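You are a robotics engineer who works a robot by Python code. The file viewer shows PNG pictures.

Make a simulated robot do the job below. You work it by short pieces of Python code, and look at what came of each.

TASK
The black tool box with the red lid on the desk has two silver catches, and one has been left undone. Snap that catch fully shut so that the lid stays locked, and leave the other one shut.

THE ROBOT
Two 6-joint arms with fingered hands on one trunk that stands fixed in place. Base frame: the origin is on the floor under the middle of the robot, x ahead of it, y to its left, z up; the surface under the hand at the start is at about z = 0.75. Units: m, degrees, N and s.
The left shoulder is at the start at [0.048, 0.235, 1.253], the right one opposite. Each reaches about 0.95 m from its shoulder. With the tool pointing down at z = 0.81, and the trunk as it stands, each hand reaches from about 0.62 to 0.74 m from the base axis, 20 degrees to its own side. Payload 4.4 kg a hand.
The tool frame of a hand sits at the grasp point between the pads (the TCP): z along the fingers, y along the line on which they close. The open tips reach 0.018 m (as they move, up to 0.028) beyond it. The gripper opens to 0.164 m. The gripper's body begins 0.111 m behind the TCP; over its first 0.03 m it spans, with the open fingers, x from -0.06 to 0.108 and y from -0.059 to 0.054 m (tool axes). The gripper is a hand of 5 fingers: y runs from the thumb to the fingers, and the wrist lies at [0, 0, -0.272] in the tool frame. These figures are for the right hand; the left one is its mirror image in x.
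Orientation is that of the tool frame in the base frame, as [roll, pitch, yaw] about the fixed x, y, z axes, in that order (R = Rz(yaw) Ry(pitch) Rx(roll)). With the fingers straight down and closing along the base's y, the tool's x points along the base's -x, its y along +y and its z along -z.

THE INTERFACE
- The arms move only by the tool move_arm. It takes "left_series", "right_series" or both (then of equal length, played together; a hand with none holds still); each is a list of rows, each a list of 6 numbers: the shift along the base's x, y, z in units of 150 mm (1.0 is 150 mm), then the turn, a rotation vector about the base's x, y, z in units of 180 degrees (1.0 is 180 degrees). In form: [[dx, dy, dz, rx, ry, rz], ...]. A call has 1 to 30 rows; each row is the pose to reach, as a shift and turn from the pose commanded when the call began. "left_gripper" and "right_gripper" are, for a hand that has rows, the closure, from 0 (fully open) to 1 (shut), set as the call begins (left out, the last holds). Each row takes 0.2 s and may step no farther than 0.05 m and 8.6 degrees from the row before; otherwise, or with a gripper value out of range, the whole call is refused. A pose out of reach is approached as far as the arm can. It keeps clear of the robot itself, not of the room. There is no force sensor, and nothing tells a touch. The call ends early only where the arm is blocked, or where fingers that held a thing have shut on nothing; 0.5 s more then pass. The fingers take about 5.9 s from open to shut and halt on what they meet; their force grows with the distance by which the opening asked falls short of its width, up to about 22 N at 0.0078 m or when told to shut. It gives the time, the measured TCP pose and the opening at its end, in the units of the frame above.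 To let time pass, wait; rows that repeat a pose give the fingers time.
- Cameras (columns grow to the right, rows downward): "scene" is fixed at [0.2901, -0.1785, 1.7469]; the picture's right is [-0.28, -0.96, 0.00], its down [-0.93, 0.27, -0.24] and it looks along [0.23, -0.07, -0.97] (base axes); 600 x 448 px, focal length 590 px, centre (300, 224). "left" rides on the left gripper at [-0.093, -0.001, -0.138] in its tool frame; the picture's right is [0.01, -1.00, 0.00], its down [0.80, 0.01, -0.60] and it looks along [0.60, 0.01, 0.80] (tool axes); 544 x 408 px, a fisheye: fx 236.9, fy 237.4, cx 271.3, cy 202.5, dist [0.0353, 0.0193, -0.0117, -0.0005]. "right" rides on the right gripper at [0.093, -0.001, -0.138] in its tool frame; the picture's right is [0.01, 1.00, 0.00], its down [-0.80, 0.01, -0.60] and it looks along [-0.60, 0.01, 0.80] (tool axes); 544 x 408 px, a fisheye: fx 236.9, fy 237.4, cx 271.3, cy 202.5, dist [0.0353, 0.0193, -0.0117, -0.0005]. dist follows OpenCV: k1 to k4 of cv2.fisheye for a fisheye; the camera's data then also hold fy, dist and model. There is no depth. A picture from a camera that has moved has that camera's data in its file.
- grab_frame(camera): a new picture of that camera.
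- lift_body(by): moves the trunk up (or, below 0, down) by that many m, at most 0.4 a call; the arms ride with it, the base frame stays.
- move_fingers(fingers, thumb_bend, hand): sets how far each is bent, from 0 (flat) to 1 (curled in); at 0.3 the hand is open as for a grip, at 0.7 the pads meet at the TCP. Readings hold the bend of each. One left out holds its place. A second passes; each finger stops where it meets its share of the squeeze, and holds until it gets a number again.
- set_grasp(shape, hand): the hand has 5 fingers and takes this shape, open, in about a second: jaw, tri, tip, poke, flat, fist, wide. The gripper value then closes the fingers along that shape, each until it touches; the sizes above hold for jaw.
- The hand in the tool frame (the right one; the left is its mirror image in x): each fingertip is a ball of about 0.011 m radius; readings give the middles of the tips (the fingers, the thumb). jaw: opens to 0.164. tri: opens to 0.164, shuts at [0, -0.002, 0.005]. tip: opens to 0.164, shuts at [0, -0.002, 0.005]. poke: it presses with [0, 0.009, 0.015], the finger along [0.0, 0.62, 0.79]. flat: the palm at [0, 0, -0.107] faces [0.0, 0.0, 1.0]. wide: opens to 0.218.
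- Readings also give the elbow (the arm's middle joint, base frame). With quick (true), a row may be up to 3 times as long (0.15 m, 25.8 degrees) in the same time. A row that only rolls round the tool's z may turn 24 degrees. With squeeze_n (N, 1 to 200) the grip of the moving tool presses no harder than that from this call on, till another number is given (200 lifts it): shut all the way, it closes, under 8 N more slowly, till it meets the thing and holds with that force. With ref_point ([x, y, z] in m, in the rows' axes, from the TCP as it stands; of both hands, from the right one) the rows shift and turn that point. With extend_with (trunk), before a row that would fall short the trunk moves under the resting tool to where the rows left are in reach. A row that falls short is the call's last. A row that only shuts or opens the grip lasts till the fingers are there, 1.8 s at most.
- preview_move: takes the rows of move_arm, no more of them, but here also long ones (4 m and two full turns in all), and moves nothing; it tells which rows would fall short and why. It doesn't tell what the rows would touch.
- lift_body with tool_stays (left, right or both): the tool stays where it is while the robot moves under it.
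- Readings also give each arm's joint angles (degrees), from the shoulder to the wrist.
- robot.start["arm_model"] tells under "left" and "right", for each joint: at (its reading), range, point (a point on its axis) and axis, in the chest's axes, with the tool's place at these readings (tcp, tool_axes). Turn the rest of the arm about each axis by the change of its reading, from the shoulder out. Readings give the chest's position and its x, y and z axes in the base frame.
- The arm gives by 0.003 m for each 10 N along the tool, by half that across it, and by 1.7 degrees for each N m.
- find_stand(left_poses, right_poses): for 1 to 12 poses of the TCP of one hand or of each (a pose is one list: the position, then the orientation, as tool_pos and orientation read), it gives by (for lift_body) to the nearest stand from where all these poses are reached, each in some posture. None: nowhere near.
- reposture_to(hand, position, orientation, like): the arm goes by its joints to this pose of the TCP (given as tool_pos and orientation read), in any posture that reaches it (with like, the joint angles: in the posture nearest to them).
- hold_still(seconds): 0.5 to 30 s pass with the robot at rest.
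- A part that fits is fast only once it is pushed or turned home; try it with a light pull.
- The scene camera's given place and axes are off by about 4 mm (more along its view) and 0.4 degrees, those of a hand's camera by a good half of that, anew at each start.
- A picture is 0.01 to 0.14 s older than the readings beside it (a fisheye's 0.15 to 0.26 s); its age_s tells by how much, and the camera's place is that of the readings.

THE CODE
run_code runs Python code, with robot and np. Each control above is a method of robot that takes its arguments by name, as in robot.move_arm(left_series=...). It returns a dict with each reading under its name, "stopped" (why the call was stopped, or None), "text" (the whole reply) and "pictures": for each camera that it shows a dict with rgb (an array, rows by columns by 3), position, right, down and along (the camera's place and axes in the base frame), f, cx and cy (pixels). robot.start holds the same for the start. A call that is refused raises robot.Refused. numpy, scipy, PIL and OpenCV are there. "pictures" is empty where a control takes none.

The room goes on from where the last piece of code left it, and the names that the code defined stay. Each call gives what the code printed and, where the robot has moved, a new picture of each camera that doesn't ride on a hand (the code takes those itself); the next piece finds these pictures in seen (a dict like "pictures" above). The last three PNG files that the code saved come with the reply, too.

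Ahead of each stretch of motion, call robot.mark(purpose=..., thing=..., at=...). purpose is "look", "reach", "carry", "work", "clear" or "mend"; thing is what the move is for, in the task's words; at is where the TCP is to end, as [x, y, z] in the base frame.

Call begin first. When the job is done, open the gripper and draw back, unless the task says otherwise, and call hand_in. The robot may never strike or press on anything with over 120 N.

Request:
begin()

```text
The code runs in /workdir/runs/start0.
time: 0.0
left_tool_pos: [0.6653, -0.0523, 1.0949]
left_orientation: [179.9, -0.2, -179.9]
left_gripper_width: 0.1639
left_shape: jaw
left_bend: [0.3, 0.3]
left_fingertips: [[-0.0429, 0.0925, 0.0061], [-0.0138, 0.094, 0.006], [0.014, 0.0926, 0.0069], [0.0422, 0.0935, 0.0064], [0.0002, -0.0969, 0.0024]]
left_joint angles: [99.6, -2.7, 0.0, 19.2, 20.1, -109.3, 118.3]
left_elbow: [0.3726, 0.0941, 1.2887]
right_tool_pos: [0.397, -0.5626, 1.0666]
right_orientation: [179.9, -0.2, 180.0]
right_gripper_width: 0.1639
right_shape: jaw
right_bend: [0.3, 0.3]
right_fingertips: [[0.043, 0.0923, 0.007], [0.0141, 0.0927, 0.0069], [-0.0136, 0.0929, 0.0075], [-0.0423, 0.0929, 0.0071], [0.0002, -0.0956, 0.0041]]
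right_joint angles: [7.3, 103.7, 0.0, 98.1, -75.8, 93.5, 100.1]
right_elbow: [0.0636, -0.5826, 1.3162]
trunk travel left (down, up): [-0.482, 0.26]
chest position: [0.0137, -0.0055, 1.2285]
chest axes: [[0.9995, -0.0003, -0.0309], [0.0004, 1.0, 0.0044], [0.0309, -0.0044, 0.9995]]
at 0 s; pictures: scene
```

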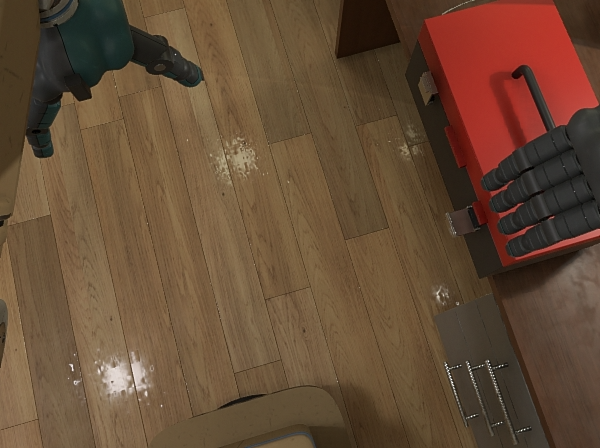

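```python
from PIL import Image
import json
s=robot.start
print(s.keys())
print(s['arm_model'])
P={}
for c in ['scene','left','right']:
    r=robot.grab_frame(camera=c)
    p=r['pictures'][c];P[c]=p
    print(c,{k:v for k,v in p.items() if k!='rgb'})
Image.fromarray(P['left']['rgb']).resize((1088,816),Image.LANCZOS).save('l.png')
Image.fromarray(P['right']['rgb']).resize((1088,816),Image.LANCZOS).save('r.png')
Image.fromarray(P['scene']['rgb']).crop((380,0,600,300)).resize((880,1200),Image.LANCZOS).save('s.png')
```

```text
dict_keys(['stopped', 'text', 'time', 'left_tool_pos', 'left_orientation', 'left_gripper_width', 'left_shape', 'left_bend', 'left_fingertips', 'left_joint angles', 'left_elbow', 'right_tool_pos', 'right_orientation', 'right_gripper_width', 'right_shape', 'right_bend', 'right_fingertips', 'right_joint angles', 'right_elbow', 'trunk travel left (down, up)', 'chest position', 'chest axes', 'pictures', 'arm_model'])
{'left': {'at': [99.56, -2.66, 0.0, 19.18, 20.09, -109.31, 118.28], 'range': [[-66.0, 170.0], [-23.0, 147.0], [0.0, 0.0], [2.0, 144.0], [-164.0, 164.0], [-115.0, 115.0], [-172.0, 172.0]], 'point': [[0.0121, 0.1759, 0.0002], [0.0329, 0.2406, 0.0238], [0.1313, 0.2013, 0.0298], [0.3555, 0.1008, 0.0728], [0.4555, 0.059, 0.0838], [0.6373, -0.0396, 0.1644], [0.6392, -0.0399, 0.1094]], 'axis': [[0.0018, -0.9566, -0.2913], [-0.1721, -0.2872, 0.9423], [0.0, 0.0, 0.0], [-0.3327, -0.8834, -0.3301], [-0.8192, 0.4441, -0.3629], [-0.473, -0.881, -0.0107], [-0.0352, 0.0068, 0.9994]], 'slides': [False, False, False, False, False, False, False], 'tcp': [0.6469, -0.0414, -0.1075], 'tool_axes': [[-0.9994, -0.0009, -0.0352], [-0.0006, 1.0, -0.0069], [0.0352, -0.0068, -0.9994]]}, 'right': {'at': [7.34, 103.71, 0.0, 98.14, -75.77, 93.49, 100.1], 'range': [[-66.0,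 170.0], [-23.0, 147.0], [0.0, 0.0], [2.0, 144.0], [-164.0, 164.0], [-115.0, 115.0], [-172.0, 172.0]], 'point': [[0.0121, -0.165, 0.0017], [0.0148, -0.2369, 0.0022], [0.0154, -0.3398, 0.0279], [0.0475, -0.5788, 0.0917], [0.1544, -0.59, 0.1093], [0.3719, -0.5511, 0.1299], [0.3738, -0.5515, 0.0749]], 'axis': [[-0.002, -0.954, 0.2997], [-0.991, -0.0382, -0.1282], [0.0, 0.0, 0.0], [-0.1336, 0.2388, 0.9618], [0.9802, 0.1751, 0.0927], [-0.1747, 0.9845, -0.0131], [0.0337, -0.0073, -0.9994]], 'slides': [False, False, False, False, False, False, False], 'tcp': [0.3811, -0.5531, -0.142], 'tool_axes': [[-0.9994, 0.0003, -0.0337], [0.0006, 1.0, -0.0073], [0.0337, -0.0073, -0.9994]]}}
scene {'position': array([ 0.2901, -0.1785,  1.7469]), 'right': array([-0.278 , -0.9606,  0.    ]), 'down': array([-0.9319,  0.2697, -0.2426]), 'along': array([ 0.233 , -0.0674, -0.9701]), 'f': 590.2, 'cx': 300.0, 'cy': 224.0, 'age_s': 0.102}
left {'position': array([ 0.7588, -0.0527,  1.2332]), 'right': array([-0.0125, -0.9999, -0.003 ]), 'down': array([-0.7994,  0.0081,  0.6008]), 'along': array([-0.6006,  0.0099, -0.7994]), 'f': 236.9, 'cx': 271.3, 'cy': 202.5, 'fy': 237.4, 'dist': array([ 0.0353,  0.0193, -0.0117, -0.0005]), 'model': 'fisheye', 'age_s': 0.198}
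right {'position': array([ 0.3051, -0.5646,  1.2064]), 'right': array([-0.0112,  0.9999,  0.0032]), 'down': array([0.8011, 0.0071, 0.5985]), 'along': array([ 0.5985,  0.0093, -0.8011]), 'f': 236.9, 'cx': 271.3, 'cy': 202.5, 'fy': 237.4, 'dist': array([ 0.0353,  0.0193, -0.0117, -0.0005]), 'model': 'fisheye', 'age_s': 0.227}
at 0 s; pictures: l.png, r.png, s.png
```

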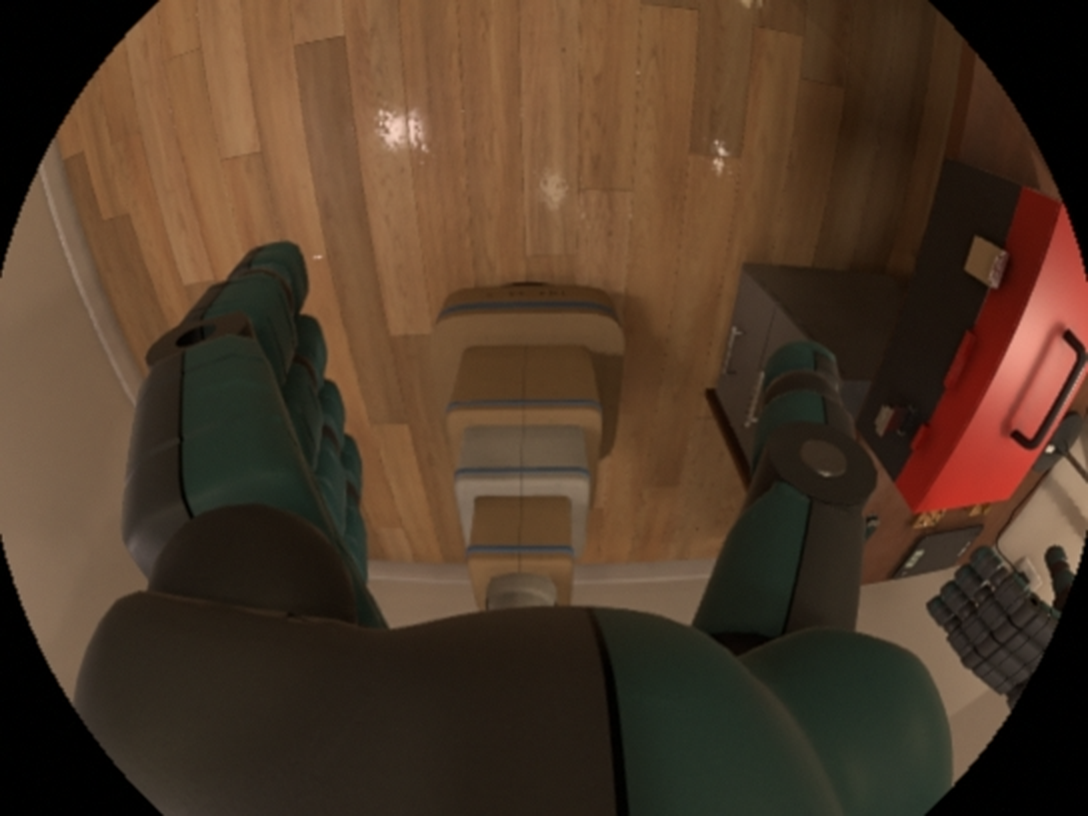

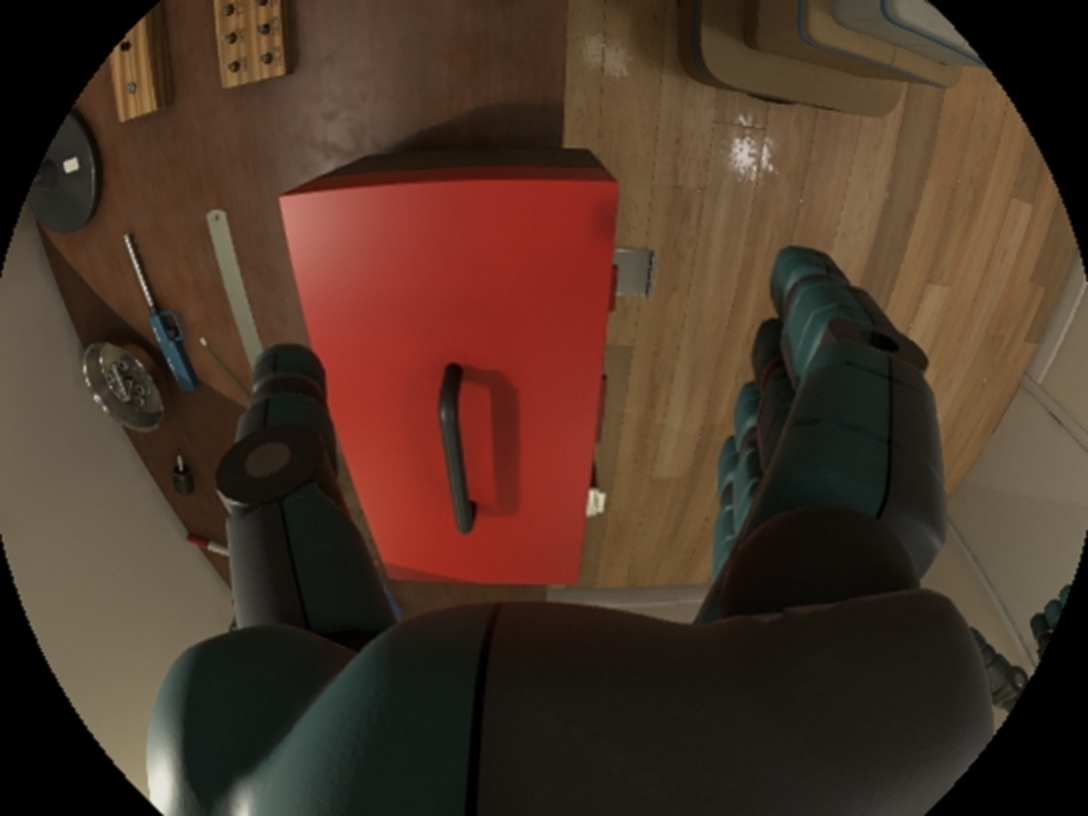

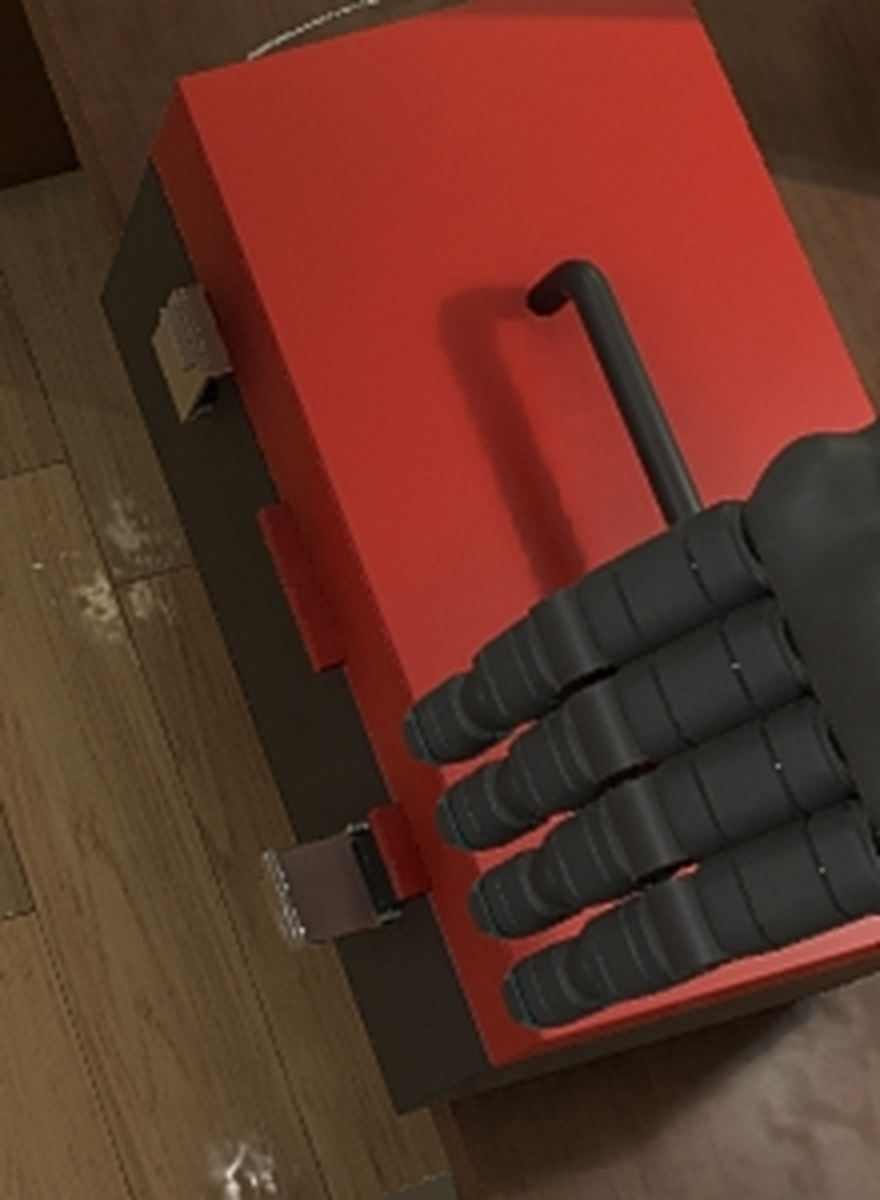

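```python
import cv2
def avg(cam,n=6):
    ims=[];p=None
    for i in range(n):
        p=robot.grab_frame(camera=cam)['pictures'][cam]; ims.append(p['rgb'].astype(float))
    p=dict(p);p['rgb']=np.mean(ims,0).astype(np.uint8);return p
for c in P: P[c]=avg(c)
from PIL import ImageDraw
def zoom(p,box,k=12,gam=0.7,grid=10,name=None):
    im=(255*(p['rgb']/255.)**gam).astype(np.uint8)
    I=Image.fromarray(im).crop(box).resize(((box[2]-box[0])*k,(box[3]-box[1])*k),Image.BICUBIC)
    d=ImageDraw.Draw(I)
    for x in range(box[0],box[2]):
        if x%grid==0:
            X=(x-box[0]+.5)*k; d.line([X,0,X,8],fill=(255,255,0)); d.text((X+2,8),str(x),fill=(255,255,0))
    for y in range(box[1],box[3]):
        if y%grid==0:
            Y=(y-box[1]+.5)*k; d.line([0,Y,8,Y],fill=(255,255,0)); d.text((10,Y-4),str(y),fill=(255,255,0))
    if name: I.save(name)
    return I
a=zoom(P['scene'],(435,190,500,250));b=zoom(P['scene'],(400,60,465,120))
W=Image.new('RGB',(a.width*2,a.height));W.paste(a,(0,0));W.paste(b,(a.width,0));W.save('s.png')
a=zoom(P['left'],(420,180,485,245));b=zoom(P['left'],(460,100,525,165))
W=Image.new('RGB',(a.width*2,a.height));W.paste(a,(0,0));W.paste(b,(a.width,0));W.save('l.png')
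a=zoom(P['right'],(285,110,345,170));b=zoom(P['right'],(270,220,330,280))
W=Image.new('RGB',(a.width*2,a.height));W.paste(a,(0,0));W.paste(b,(a.width,0));W.save('r.png')
```

```text
at 0 s; pictures: s.png, l.png, r.png
```

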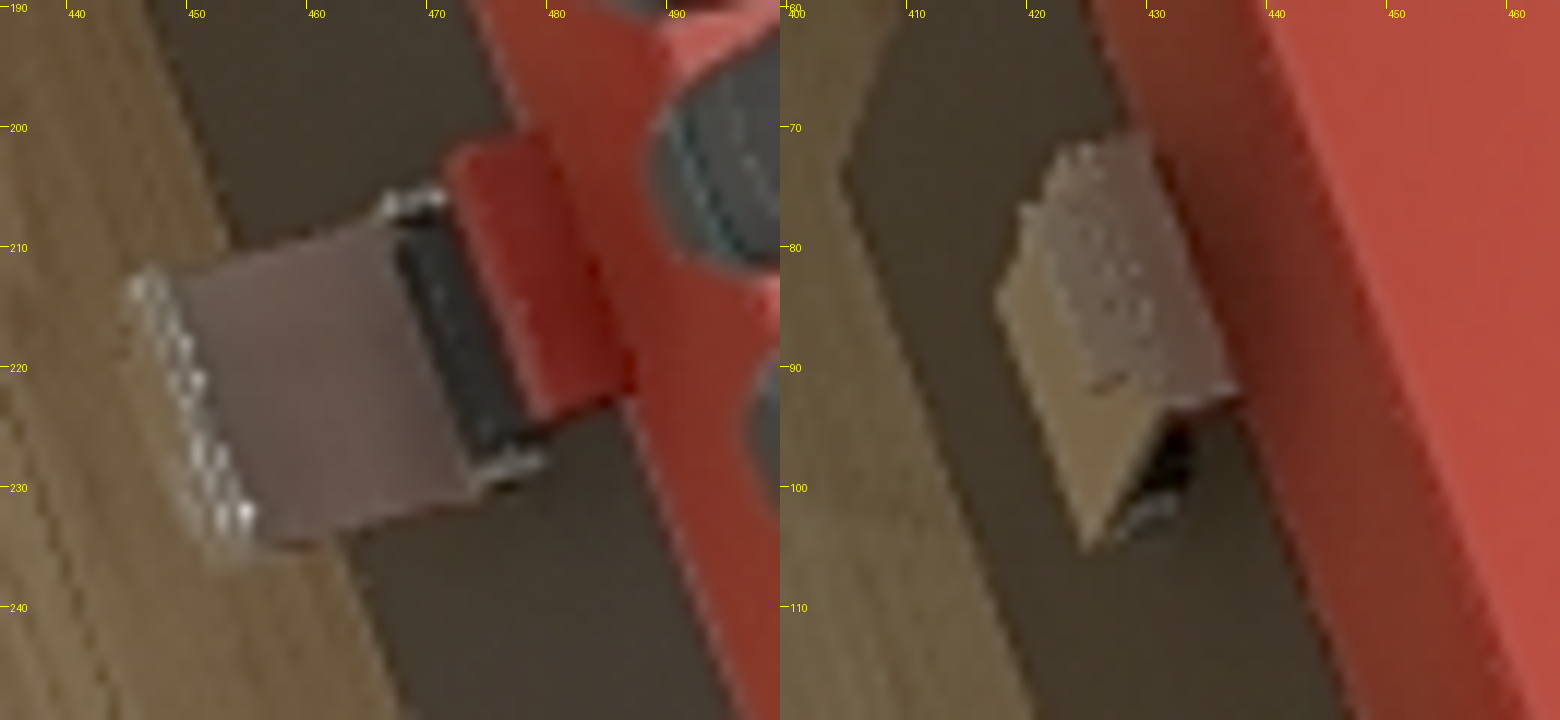

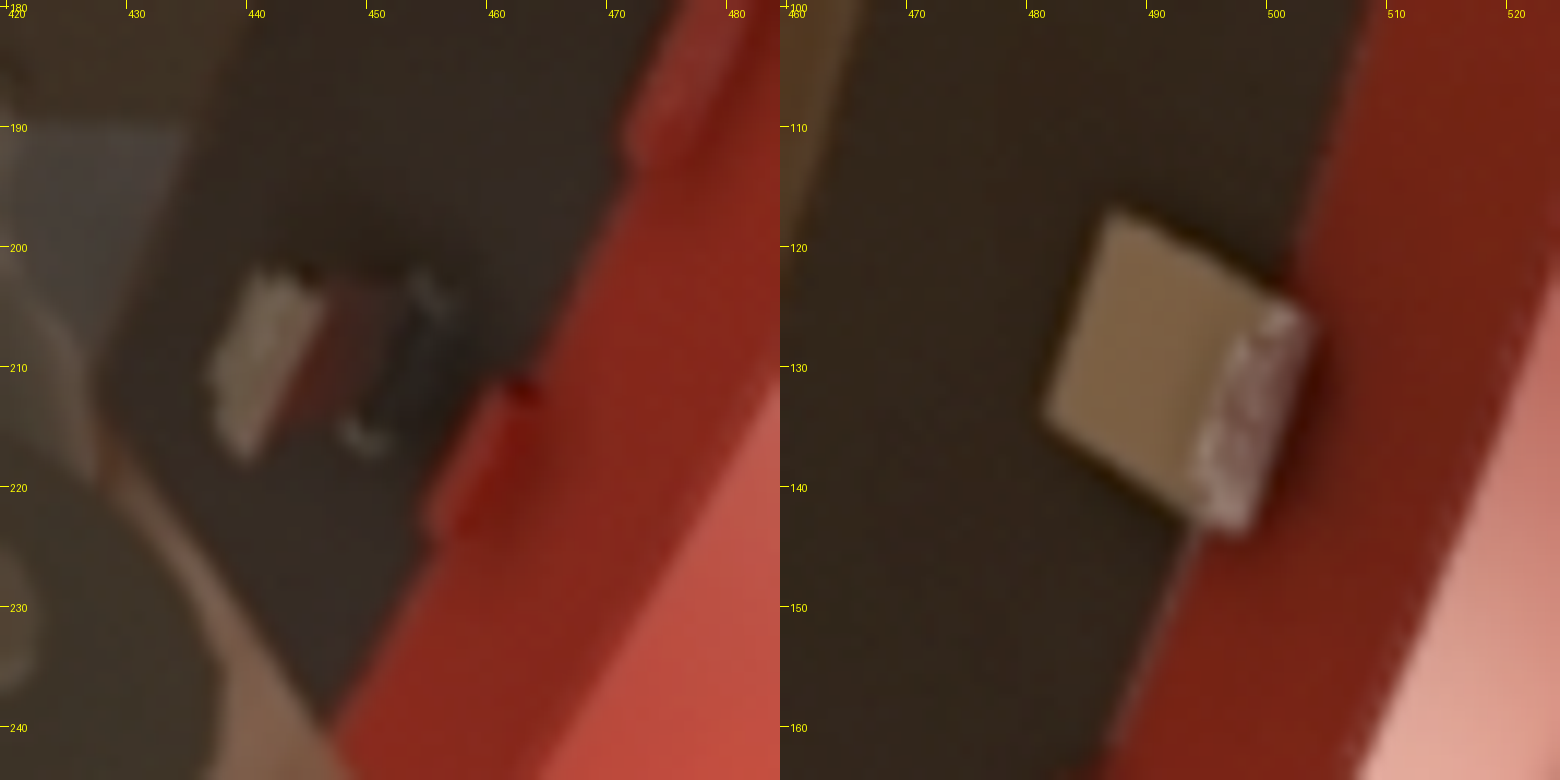

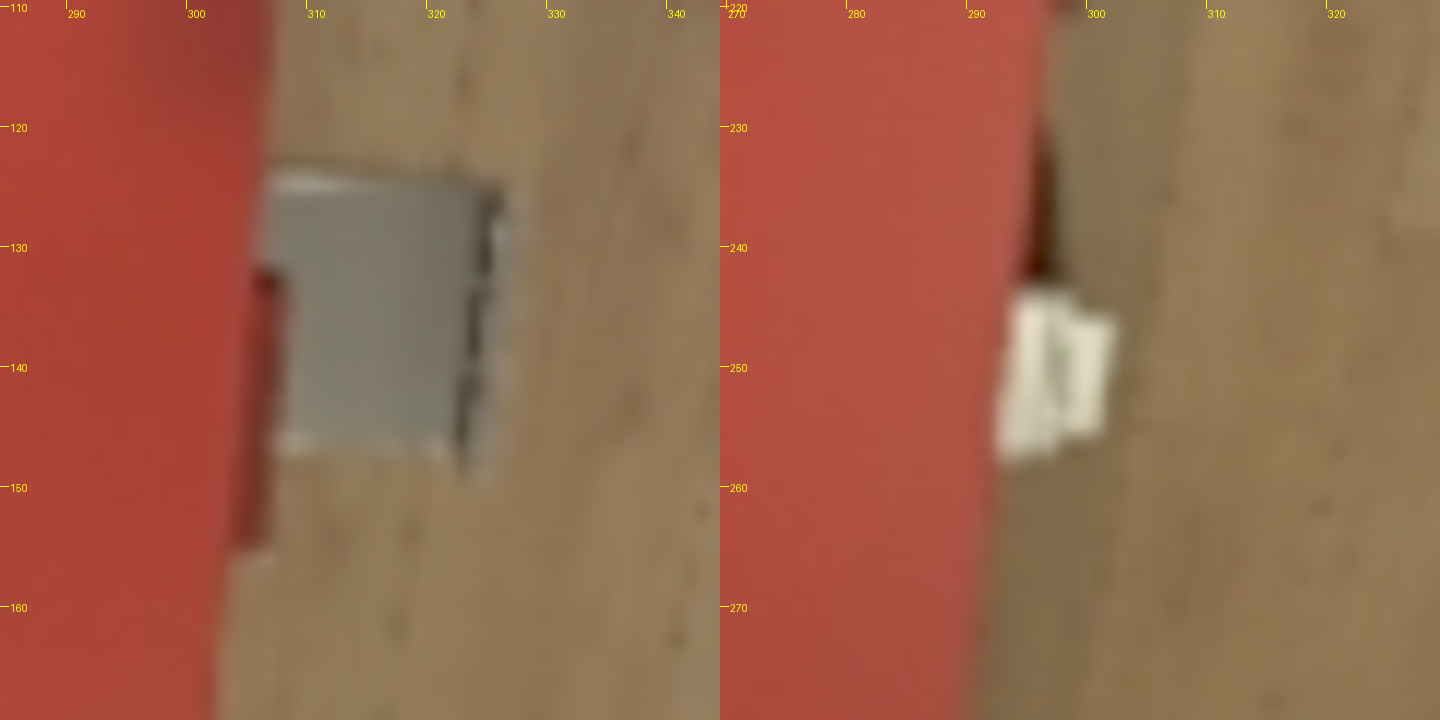

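```python
def ray(p,u,v):
    if p.get('model')=='fisheye':
        x=(u-p['cx'])/p['f'];y=(v-p['cy'])/p['fy'];rd=np.hypot(x,y);k=p['dist'];t=rd
        for i in range(30):
            t=t-(t*(1+k[0]*t**2+k[1]*t**4+k[2]*t**6+k[3]*t**8)-rd)/(1+3*k[0]*t**2+5*k[1]*t**4+7*k[2]*t**6+9*k[3]*t**8)
        d=np.array([np.sin(t)*x/rd,np.sin(t)*y/rd,np.cos(t)])
    else:
        d=np.array([(u-p['cx'])/p['f'],(v-p['cy'])/p['f'],1]);d/=np.linalg.norm(d)
    return np.array(p['position']),d[0]*np.array(p['right'])+d[1]*np.array(p['down'])+d[2]*np.array(p['along'])
def proj(p,X):
    X=np.array(X)-p['position'];x,y,z=X@p['right'],X@p['down'],X@p['along']
    if p.get('model')=='fisheye':
        r=np.hypot(x,y);t=np.arctan2(r,z);k=p['dist'];rd=t*(1+k[0]*t**2+k[1]*t**4+k[2]*t**6+k[3]*t**8)
        return np.array([p['cx']+p['f']*rd*x/r,p['cy']+p['fy']*rd*y/r])
    return np.array([p['cx']+p['f']*x/z,p['cy']+p['f']*y/z])
def tri(obs):
    A=np.zeros((3,3));b=np.zeros(3)
    for p,u,v in obs:
        o,d=ray(p,u,v);d/=np.linalg.norm(d);M=np.eye(3)-np.outer(d,d);A+=M;b+=M@o
    X=np.linalg.solve(A,b)
    return X.round(4),[ (proj(p,X)-[u,v]).round(1) for p,u,v in obs]
def onplane(p,u,v,ax,val):
    o,d=ray(p,u,v);return (o+d*(val-o[ax])/d[ax]).round(4)
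zoom(P['scene'],(390,0,600,300),k=5,grid=20,name='s.png')
zoom(P['left'],(400,60,544,290),k=6,grid=20,name='l.png')
zoom(P['right'],(130,60,340,310),k=6,grid=20,name='r.png')
```

```text
at 0 s; pictures: s.png, l.png, r.png
```

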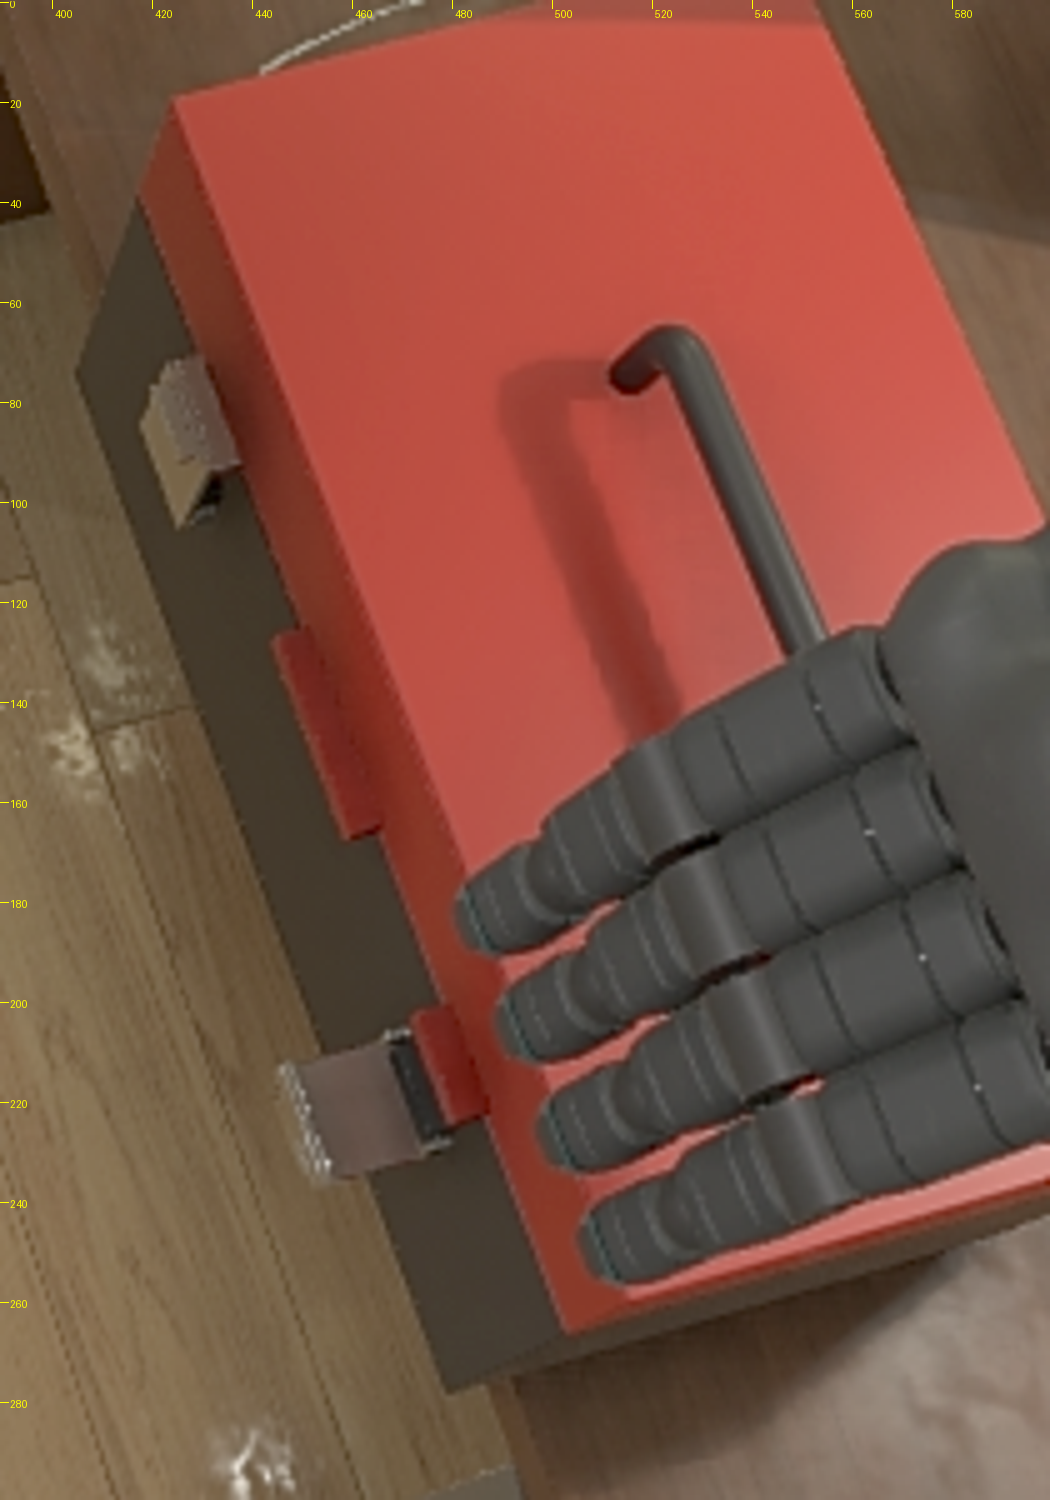

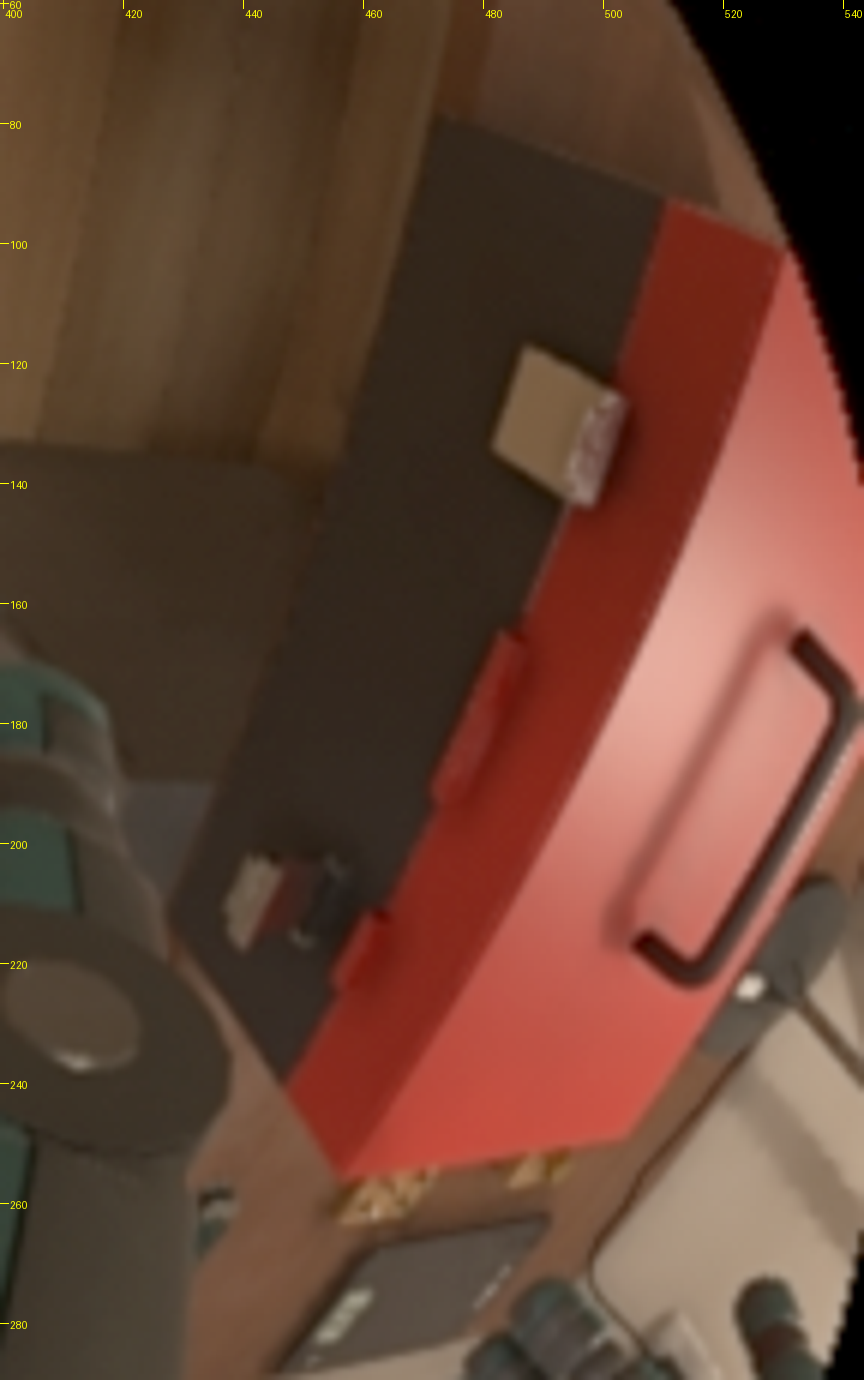

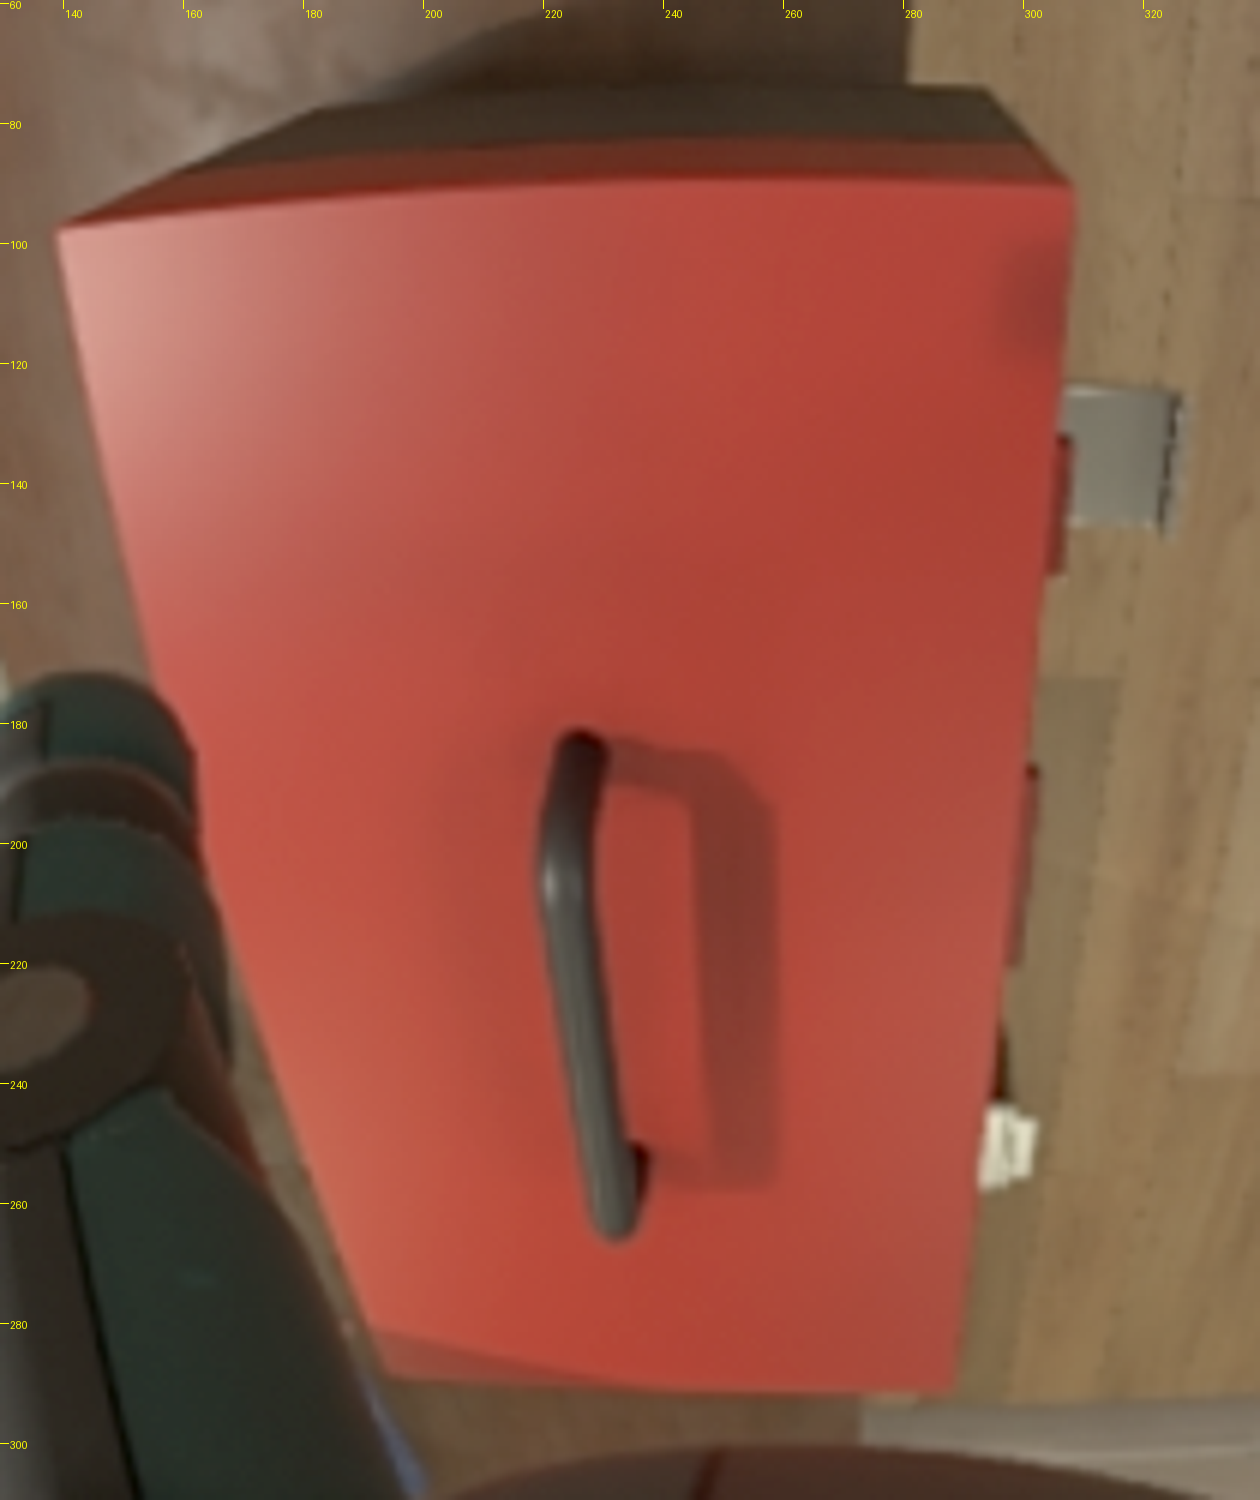

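```python
S,L,Rr=P['scene'],P['left'],P['right']
def s5(x,y):return (S,390+x/5-.5,y/5-.5)
def l6(x,y):return (L,400+x/6-.5,60+y/6-.5)
def r6(x,y):return (Rr,130+x/6-.5,60+y/6-.5)
def sa(x,y):return (S,435+x/12-.5,190+y/12-.5)
def sb(x,y):return (S,400+(x-780)/12-.5,60+y/12-.5)
def la(x,y):return (L,420+x/12-.5,180+y/12-.5)
def lb(x,y):return (L,460+(x-780)/12-.5,100+y/12-.5)
def ra(x,y):return (Rr,285+x/12-.5,110+y/12-.5)
def rb(x,y):return (Rr,270+(x-720)/12-.5,220+y/12-.5)
F={
'lid top far front':[s5(174,97),l6(785,249),r6(952,1392)],
'lid top near front':[l6(338,1178),r6(1076,186)],
'lid top near back':[l6(625,1138),r6(56,230)],
'lid bot near front':[s5(567,1333),l6(287,1090),r6(1035,145)],
'lid bot far front':[s5(138,195),l6(668,198)],
'bot near front':[s5(447,1393),l6(167,915),r6(988,89)],
'bot far front':[s5(76,375),l6(438,113)],
'handle far foot':[s5(628,375),l6(800,640),r6(628,1160)],
'handle near foot':[l6(642,940),r6(582,750)],
'keeper near outer':[sa(540,420),la(425,525),ra(285,270)],
'keeper far outer':[sa(447,152),la(497,390),ra(268,548)],
'keeper near inner':[sa(635,380),la(455,555)],
'hinge far':[sa(412,203),la(428,293)],
'hinge near':[sa(510,465),la(362,440)],
'hook tip near':[sa(250,545),la(248,460),ra(503,190)],
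'hook tip far':[sa(155,272),la(326,292),ra(470,478)],
'closed bot far':[sb(995,295),lb(1112,208)],
'closed bot near':[sb(1088,550),lb(1043,418)],
'closed hook tip far':[sb(1143,133),lb(1315,318)],
'closed hook tip near':[sb(1240,390),lb(1245,535)],
'closed tab near':[sb(1095,390),lb(1195,490),rb(1117,318)],
'closed tab far':[sb(1022,207),lb(1240,338),rb(1100,435)],
}
for k,v in F.items(): print(k,*tri(v))
```

```text
lid top far front [ 0.753  -0.519   0.9263] [array([ 2.1, -1.3]), array([-0.1, -0.4]), array([ 1.4, -0.7])]
lid top near front [ 0.3525 -0.519   0.9245] [array([ 0.3, -0.2]), array([ 0.5, -0.5])]
lid top near back [ 0.3519 -0.7272  0.9273] [array([ 0.3, -0.1]), array([ 0.5, -0.7])]
lid bot near front [ 0.3532 -0.5186  0.8709] [array([ 2.7, -0.9]), array([-0.7, -0.4]), array([1.8, 0.1])]
lid bot far front [ 0.7507 -0.5137  0.8764] [array([ 0.4, -1.3]), array([-0.8,  0.4])]
bot near front [ 0.3539 -0.5185  0.7473] [array([ 2. , -0.6]), array([-0.5, -0.3]), array([1.1, 0.1])]
bot far front [ 0.7508 -0.5145  0.7536] [array([ 0.4, -1. ]), array([-0.7,  0.4])]
handle far foot [ 0.6232 -0.6221  0.9274] [array([ 3. , -1.7]), array([-0.1, -0.3]), array([ 2.3, -1.1])]
handle near foot [ 0.4817 -0.6241  0.9274] [array([ 0.3, -0.1]), array([ 0.4, -0.5])]
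keeper near outer [ 0.4225 -0.5049  0.875 ] [array([ 2.3, -0.5]), array([-0.2, -0.7]), array([ 2. , -0.3])]
keeper far outer [ 0.4592 -0.5045  0.8763] [array([ 1.6, -0.5]), array([ 0.1, -0.6]), array([ 1.7, -0.7])]
keeper near inner [ 0.4217 -0.5093  0.8858] [array([-0.6,  0.9]), array([ 0.6, -0.1])]
hinge far [ 0.4595 -0.5058  0.8469] [array([0., 0.]), array([0., 0.])]
hinge near [ 0.4221 -0.505   0.8495] [array([0., 0.]), array([0., 0.])]
hook tip near [ 0.4201 -0.4723  0.8492] [array([2.4, 0.2]), array([-0.2, -0.8]), array([1.8, 0.4])]
hook tip far [ 0.4613 -0.473   0.8476] [array([ 1.6, -1.3]), array([-0.6, -0.2]), array([ 1. , -0.5])]
closed bot far [ 0.6847 -0.4977  0.846 ] [array([ 0.3, -0.7]), array([-0.5,  0.2])]
closed bot near [ 0.6444 -0.4974  0.8461] [array([ 0.3, -0.6]), array([-0.4,  0.2])]
closed hook tip far [ 0.6831 -0.5093  0.8886] [array([ 0.3, -0.8]), array([-0.5,  0.2])]
closed hook tip near [ 0.6436 -0.5089  0.8903] [array([ 0.4, -0.9]), array([-0.6,  0.3])]
closed tab near [ 0.6502 -0.4948  0.8866] [array([ 2.2, -1.2]), array([-0.6, -0.5]), array([ 1.4, -0.4])]
closed tab far [ 0.6782 -0.4942  0.8867] [array([ 2.2, -1.3]), array([ 0. , -0.6]), array([ 1.7, -0.9])]
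at 0 s; pictures: none, as the robot has not moved
```

```python
from scipy.spatial.transform import Rotation as Rot
from scipy.optimize import least_squares
def pert(p,d):
    q=dict(p);R=Rot.from_rotvec(d[3:]).as_matrix()
    q['position']=np.array(p['position'])+d[:3]
    for k in['right','down','along']:q[k]=R@np.array(p[k])
    return q
cams=[S,L,Rr]
def ci(p): return [i for i,c in enumerate(cams) if c is p][0]
def boxpt(b,u,v,z): # u along the length from the near end, v out of the front
    x0,y0,yaw=b[:3];c,s_=np.cos(yaw),np.sin(yaw)
    return np.array([x0+c*u-s_*v,y0+s_*u+c*v,z])
def model(b):
    Ln,D,z0,z1,z2,h=b[3:9]
    return {'lid top far front':boxpt(b,Ln,0,z2),'lid top near front':boxpt(b,0,0,z2),'lid top near back':boxpt(b,0,-D,z2),
    'lid bot near front':boxpt(b,0,0,z1),'lid bot far front':boxpt(b,Ln,0,z1),'bot near front':boxpt(b,0,0,z0),'bot far front':boxpt(b,Ln,0,z0),
    'handle far foot':boxpt(b,Ln/2+h,-D/2,z2),'handle near foot':boxpt(b,Ln/2-h,-D/2,z2)}
def res(x):
    cs=[pert(c,x[6*i:6*i+6]) for i,c in enumerate(cams)];b=x[18:27];m=model(b);r=[]
    m['keeper near outer']=x[27:30];m['keeper far outer']=x[30:33]
    for k,X in m.items():
        for p,u,v in F[k]: r+=list((proj(cs[ci(p)],X)-[u,v])/0.5)
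    for i,sc in enumerate([1,.6,.6]):
        r+=list(x[6*i:6*i+3]/(0.003*sc))+list(x[6*i+3:6*i+6]/np.radians(.3*sc))
    return np.array(r)
x0=np.r_[np.zeros(18),.352,-.517,0,.4,.21,.75,.873,.926,.07,.4225,-.505,.875,.459,-.505,.876]
o=least_squares(res,x0);print(o.cost,o.x[:18].reshape(3,6).round(4),o.x[18:].round(4))
cov=np.linalg.inv(o.jac.T@o.jac);print(np.sqrt(np.diag(cov))[18:].round(4))
B=o.x[18:27];CD=o.x[:18].reshape(3,6);cs=[pert(c,CD[i]) for i,c in enumerate(cams)]
for k,v in F.items(): print(k,*tri([(cs[ci(p)],u,w) for p,u,w in v]))
R0=Rot.from_euler('xyz',s['right_orientation'],degrees=True);p0=np.array(s['right_tool_pos'])
Rdown=Rot.from_euler('xyz',[180,0,180],degrees=True)
tipT=np.array([0,0.093,0.007])
for a in [45,55,65,75]:
    R1=Rot.from_euler('x',-a,degrees=True)*Rdown
    rows=[]
    for tip in [[.441,-.44,.82],[.441,-.475,.82],[.441,-.49,.88]]:
        p1=np.array(tip)-R1.apply(tipT)
        rows.append(list((p1-p0)/.15)+list((R1*R0.inv()).as_rotvec()/np.pi))
    print(a,R1.as_matrix()[:,2].round(2),p1.round(3),robot.preview_move(right_series=rows)['text'])
```

```text
9.62263838160412 [[-0.0009 -0.0009  0.0022 -0.0035 -0.0007 -0.0017]
 [ 0.     -0.0007  0.0005  0.0006  0.0012  0.0005]
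 [ 0.0003  0.001  -0.0013  0.0019  0.0015  0.0006]] [ 0.3528 -0.5192 -0.0032  0.3992  0.2067  0.7501  0.8727  0.9274  0.0706
  0.4219 -0.5064  0.8766  0.4585 -0.5061  0.8783]
[0.0015 0.0017 0.0027 0.0015 0.0012 0.0029 0.0024 0.0021 0.0005 0.0015
 0.0017 0.0025 0.0015 0.0017 0.0024]
lid top far front [ 0.7524 -0.5206  0.9267] [array([-0.2,  0.3]), array([ 0.1, -0. ]), array([-0.1,  0. ])]
lid top near front [ 0.3526 -0.5183  0.9257] [array([ 0.1, -0. ]), array([ 0.1, -0. ])]
lid top near back [ 0.3524 -0.7252  0.9283] [array([-0.,  0.]), array([-0.1,  0.1])]
lid bot near front [ 0.3527 -0.5198  0.8731] [array([ 0.5, -0.4]), array([-0.4,  0.1]), array([0.1, 0.2])]
lid bot far front [ 0.7516 -0.5198  0.8736] [array([ 0.1, -0.3]), array([-0.2,  0.1])]
bot near front [ 0.3534 -0.5195  0.7498] [array([-0.1, -0.1]), array([-0.2,  0.2]), array([-0.3,  0.2])]
bot far front [ 0.7517 -0.5209  0.7497] [array([-0., -0.]), array([-0., -0.])]
handle far foot [ 0.6226 -0.6236  0.9279] [array([ 0.4, -0.4]), array([0.1, 0. ]), array([ 0.4, -0.3])]
handle near foot [ 0.4814 -0.6229  0.9279] [array([-0.1,  0. ]), array([-0.1,  0.2])]
keeper near outer [ 0.4217 -0.5063  0.8769] [array([0.2, 0.3]), array([ 0.2, -0.2]), array([0.3, 0. ])]
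keeper far outer [ 0.4584 -0.5059  0.878 ] [array([-0.4,  0.3]), array([ 0.4, -0.1]), array([ 0.1, -0.3])]
keeper near inner [ 0.4205 -0.5137  0.885 ] [array([-1.2,  1.7]), array([ 1.2, -0.3])]
hinge far [ 0.4585 -0.5104  0.8458] [array([-0.6,  0.9]), array([ 0.6, -0.2])]
hinge near [ 0.4209 -0.5094  0.8485] [array([-0.6,  0.9]), array([ 0.6, -0.1])]
hook tip near [ 0.4194 -0.4737  0.8511] [array([0.4, 0.9]), array([ 0.2, -0.3]), array([0.3, 0.6])]
hook tip far [ 0.4604 -0.4744  0.8494] [array([-0.4, -0.5]), array([-0.2,  0.3]), array([-0.4, -0.1])]
closed bot far [ 0.685  -0.5033  0.8436] [array([-0.1,  0.3]), array([ 0.2, -0.1])]
closed bot near [ 0.6444 -0.5028  0.8439] [array([-0.2,  0.4]), array([ 0.3, -0.1])]
closed hook tip far [ 0.6834 -0.515   0.8865] [array([-0.1,  0.2]), array([ 0.2, -0.1])]
closed hook tip near [ 0.6435 -0.5143  0.8885] [array([-0. ,  0.1]), array([ 0.1, -0. ])]
closed tab near [ 0.6493 -0.4963  0.8874] [array([0.1, 0.1]), array([-0.3,  0. ]), array([-0.1,  0.3])]
closed tab far [ 0.6774 -0.4957  0.8873] [array([0.1, 0.1]), array([ 0.3, -0.1]), array([ 0.2, -0.2])]
45 [ 0.   -0.71 -0.71] [ 0.441 -0.551  0.951] right hand would fall short: row 1, 2, 3 (row 1: joint 5 at its end (1 is at the shoulder); short by 0.124 m and 30.0 degrees; the last pose is in reach with the trunk moved by 0.1 m; with extend_with the robot looks for a place from which the rows are in reach)
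right fingertips at the last pose, as now bent (base frame): [[0.394, -0.489, 0.881], [0.423, -0.489, 0.882], [0.451, -0.489, 0.882], [0.48, -0.489, 0.882], [0.437, -0.621, 1.017]]
55 [ 0.   -0.82 -0.57] [ 0.441 -0.538  0.96 ] right hand would fall short: row 1, 2, 3 (row 1: joint 5 at its end (1 is at the shoulder); short by 0.134 m and 39.0 degrees; the last pose is in reach with the trunk moved by 0.1 m; with extend_with the robot looks for a place from which the rows are in reach)
right fingertips at the last pose, as now bent (base frame): [[0.394, -0.489, 0.881], [0.423, -0.489, 0.882], [0.451, -0.489, 0.882], [0.48, -0.489, 0.882], [0.437, -0.595, 1.038]]
65 [ 0.   -0.91 -0.42] [ 0.441 -0.523  0.967] right hand would fall short: row 1, 2, 3 (row 1: joint 5 at its end (1 is at the shoulder); short by 0.142 m and 49.0 degrees; another posture of the arm reaches the last pose; with extend_with the robot looks for a place from which the rows are in reach)
right fingertips at the last pose, as now bent (base frame): [[0.394, -0.489, 0.881], [0.423, -0.489, 0.882], [0.451, -0.489, 0.882], [0.48, -0.489, 0.882], [0.437, -0.566, 1.054]]
75 [ 0.   -0.97 -0.26] [ 0.441 -0.507  0.972] right hand would fall short: row 1, 2, 3 (row 1: joint 5 at its end (1 is at the shoulder); short by 0.15 m and 59.0 degrees; another posture of the arm reaches the last pose; with extend_with the robot looks for a place from which the rows are in reach)
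right fingertips at the last pose, as now bent (base frame): [[0.394, -0.489, 0.881], [0.423, -0.489, 0.882], [0.451, -0.489, 0.882], [0.48, -0.489, 0.882], [0.437, -0.535, 1.065]]
at 0 s; pictures: scene
```

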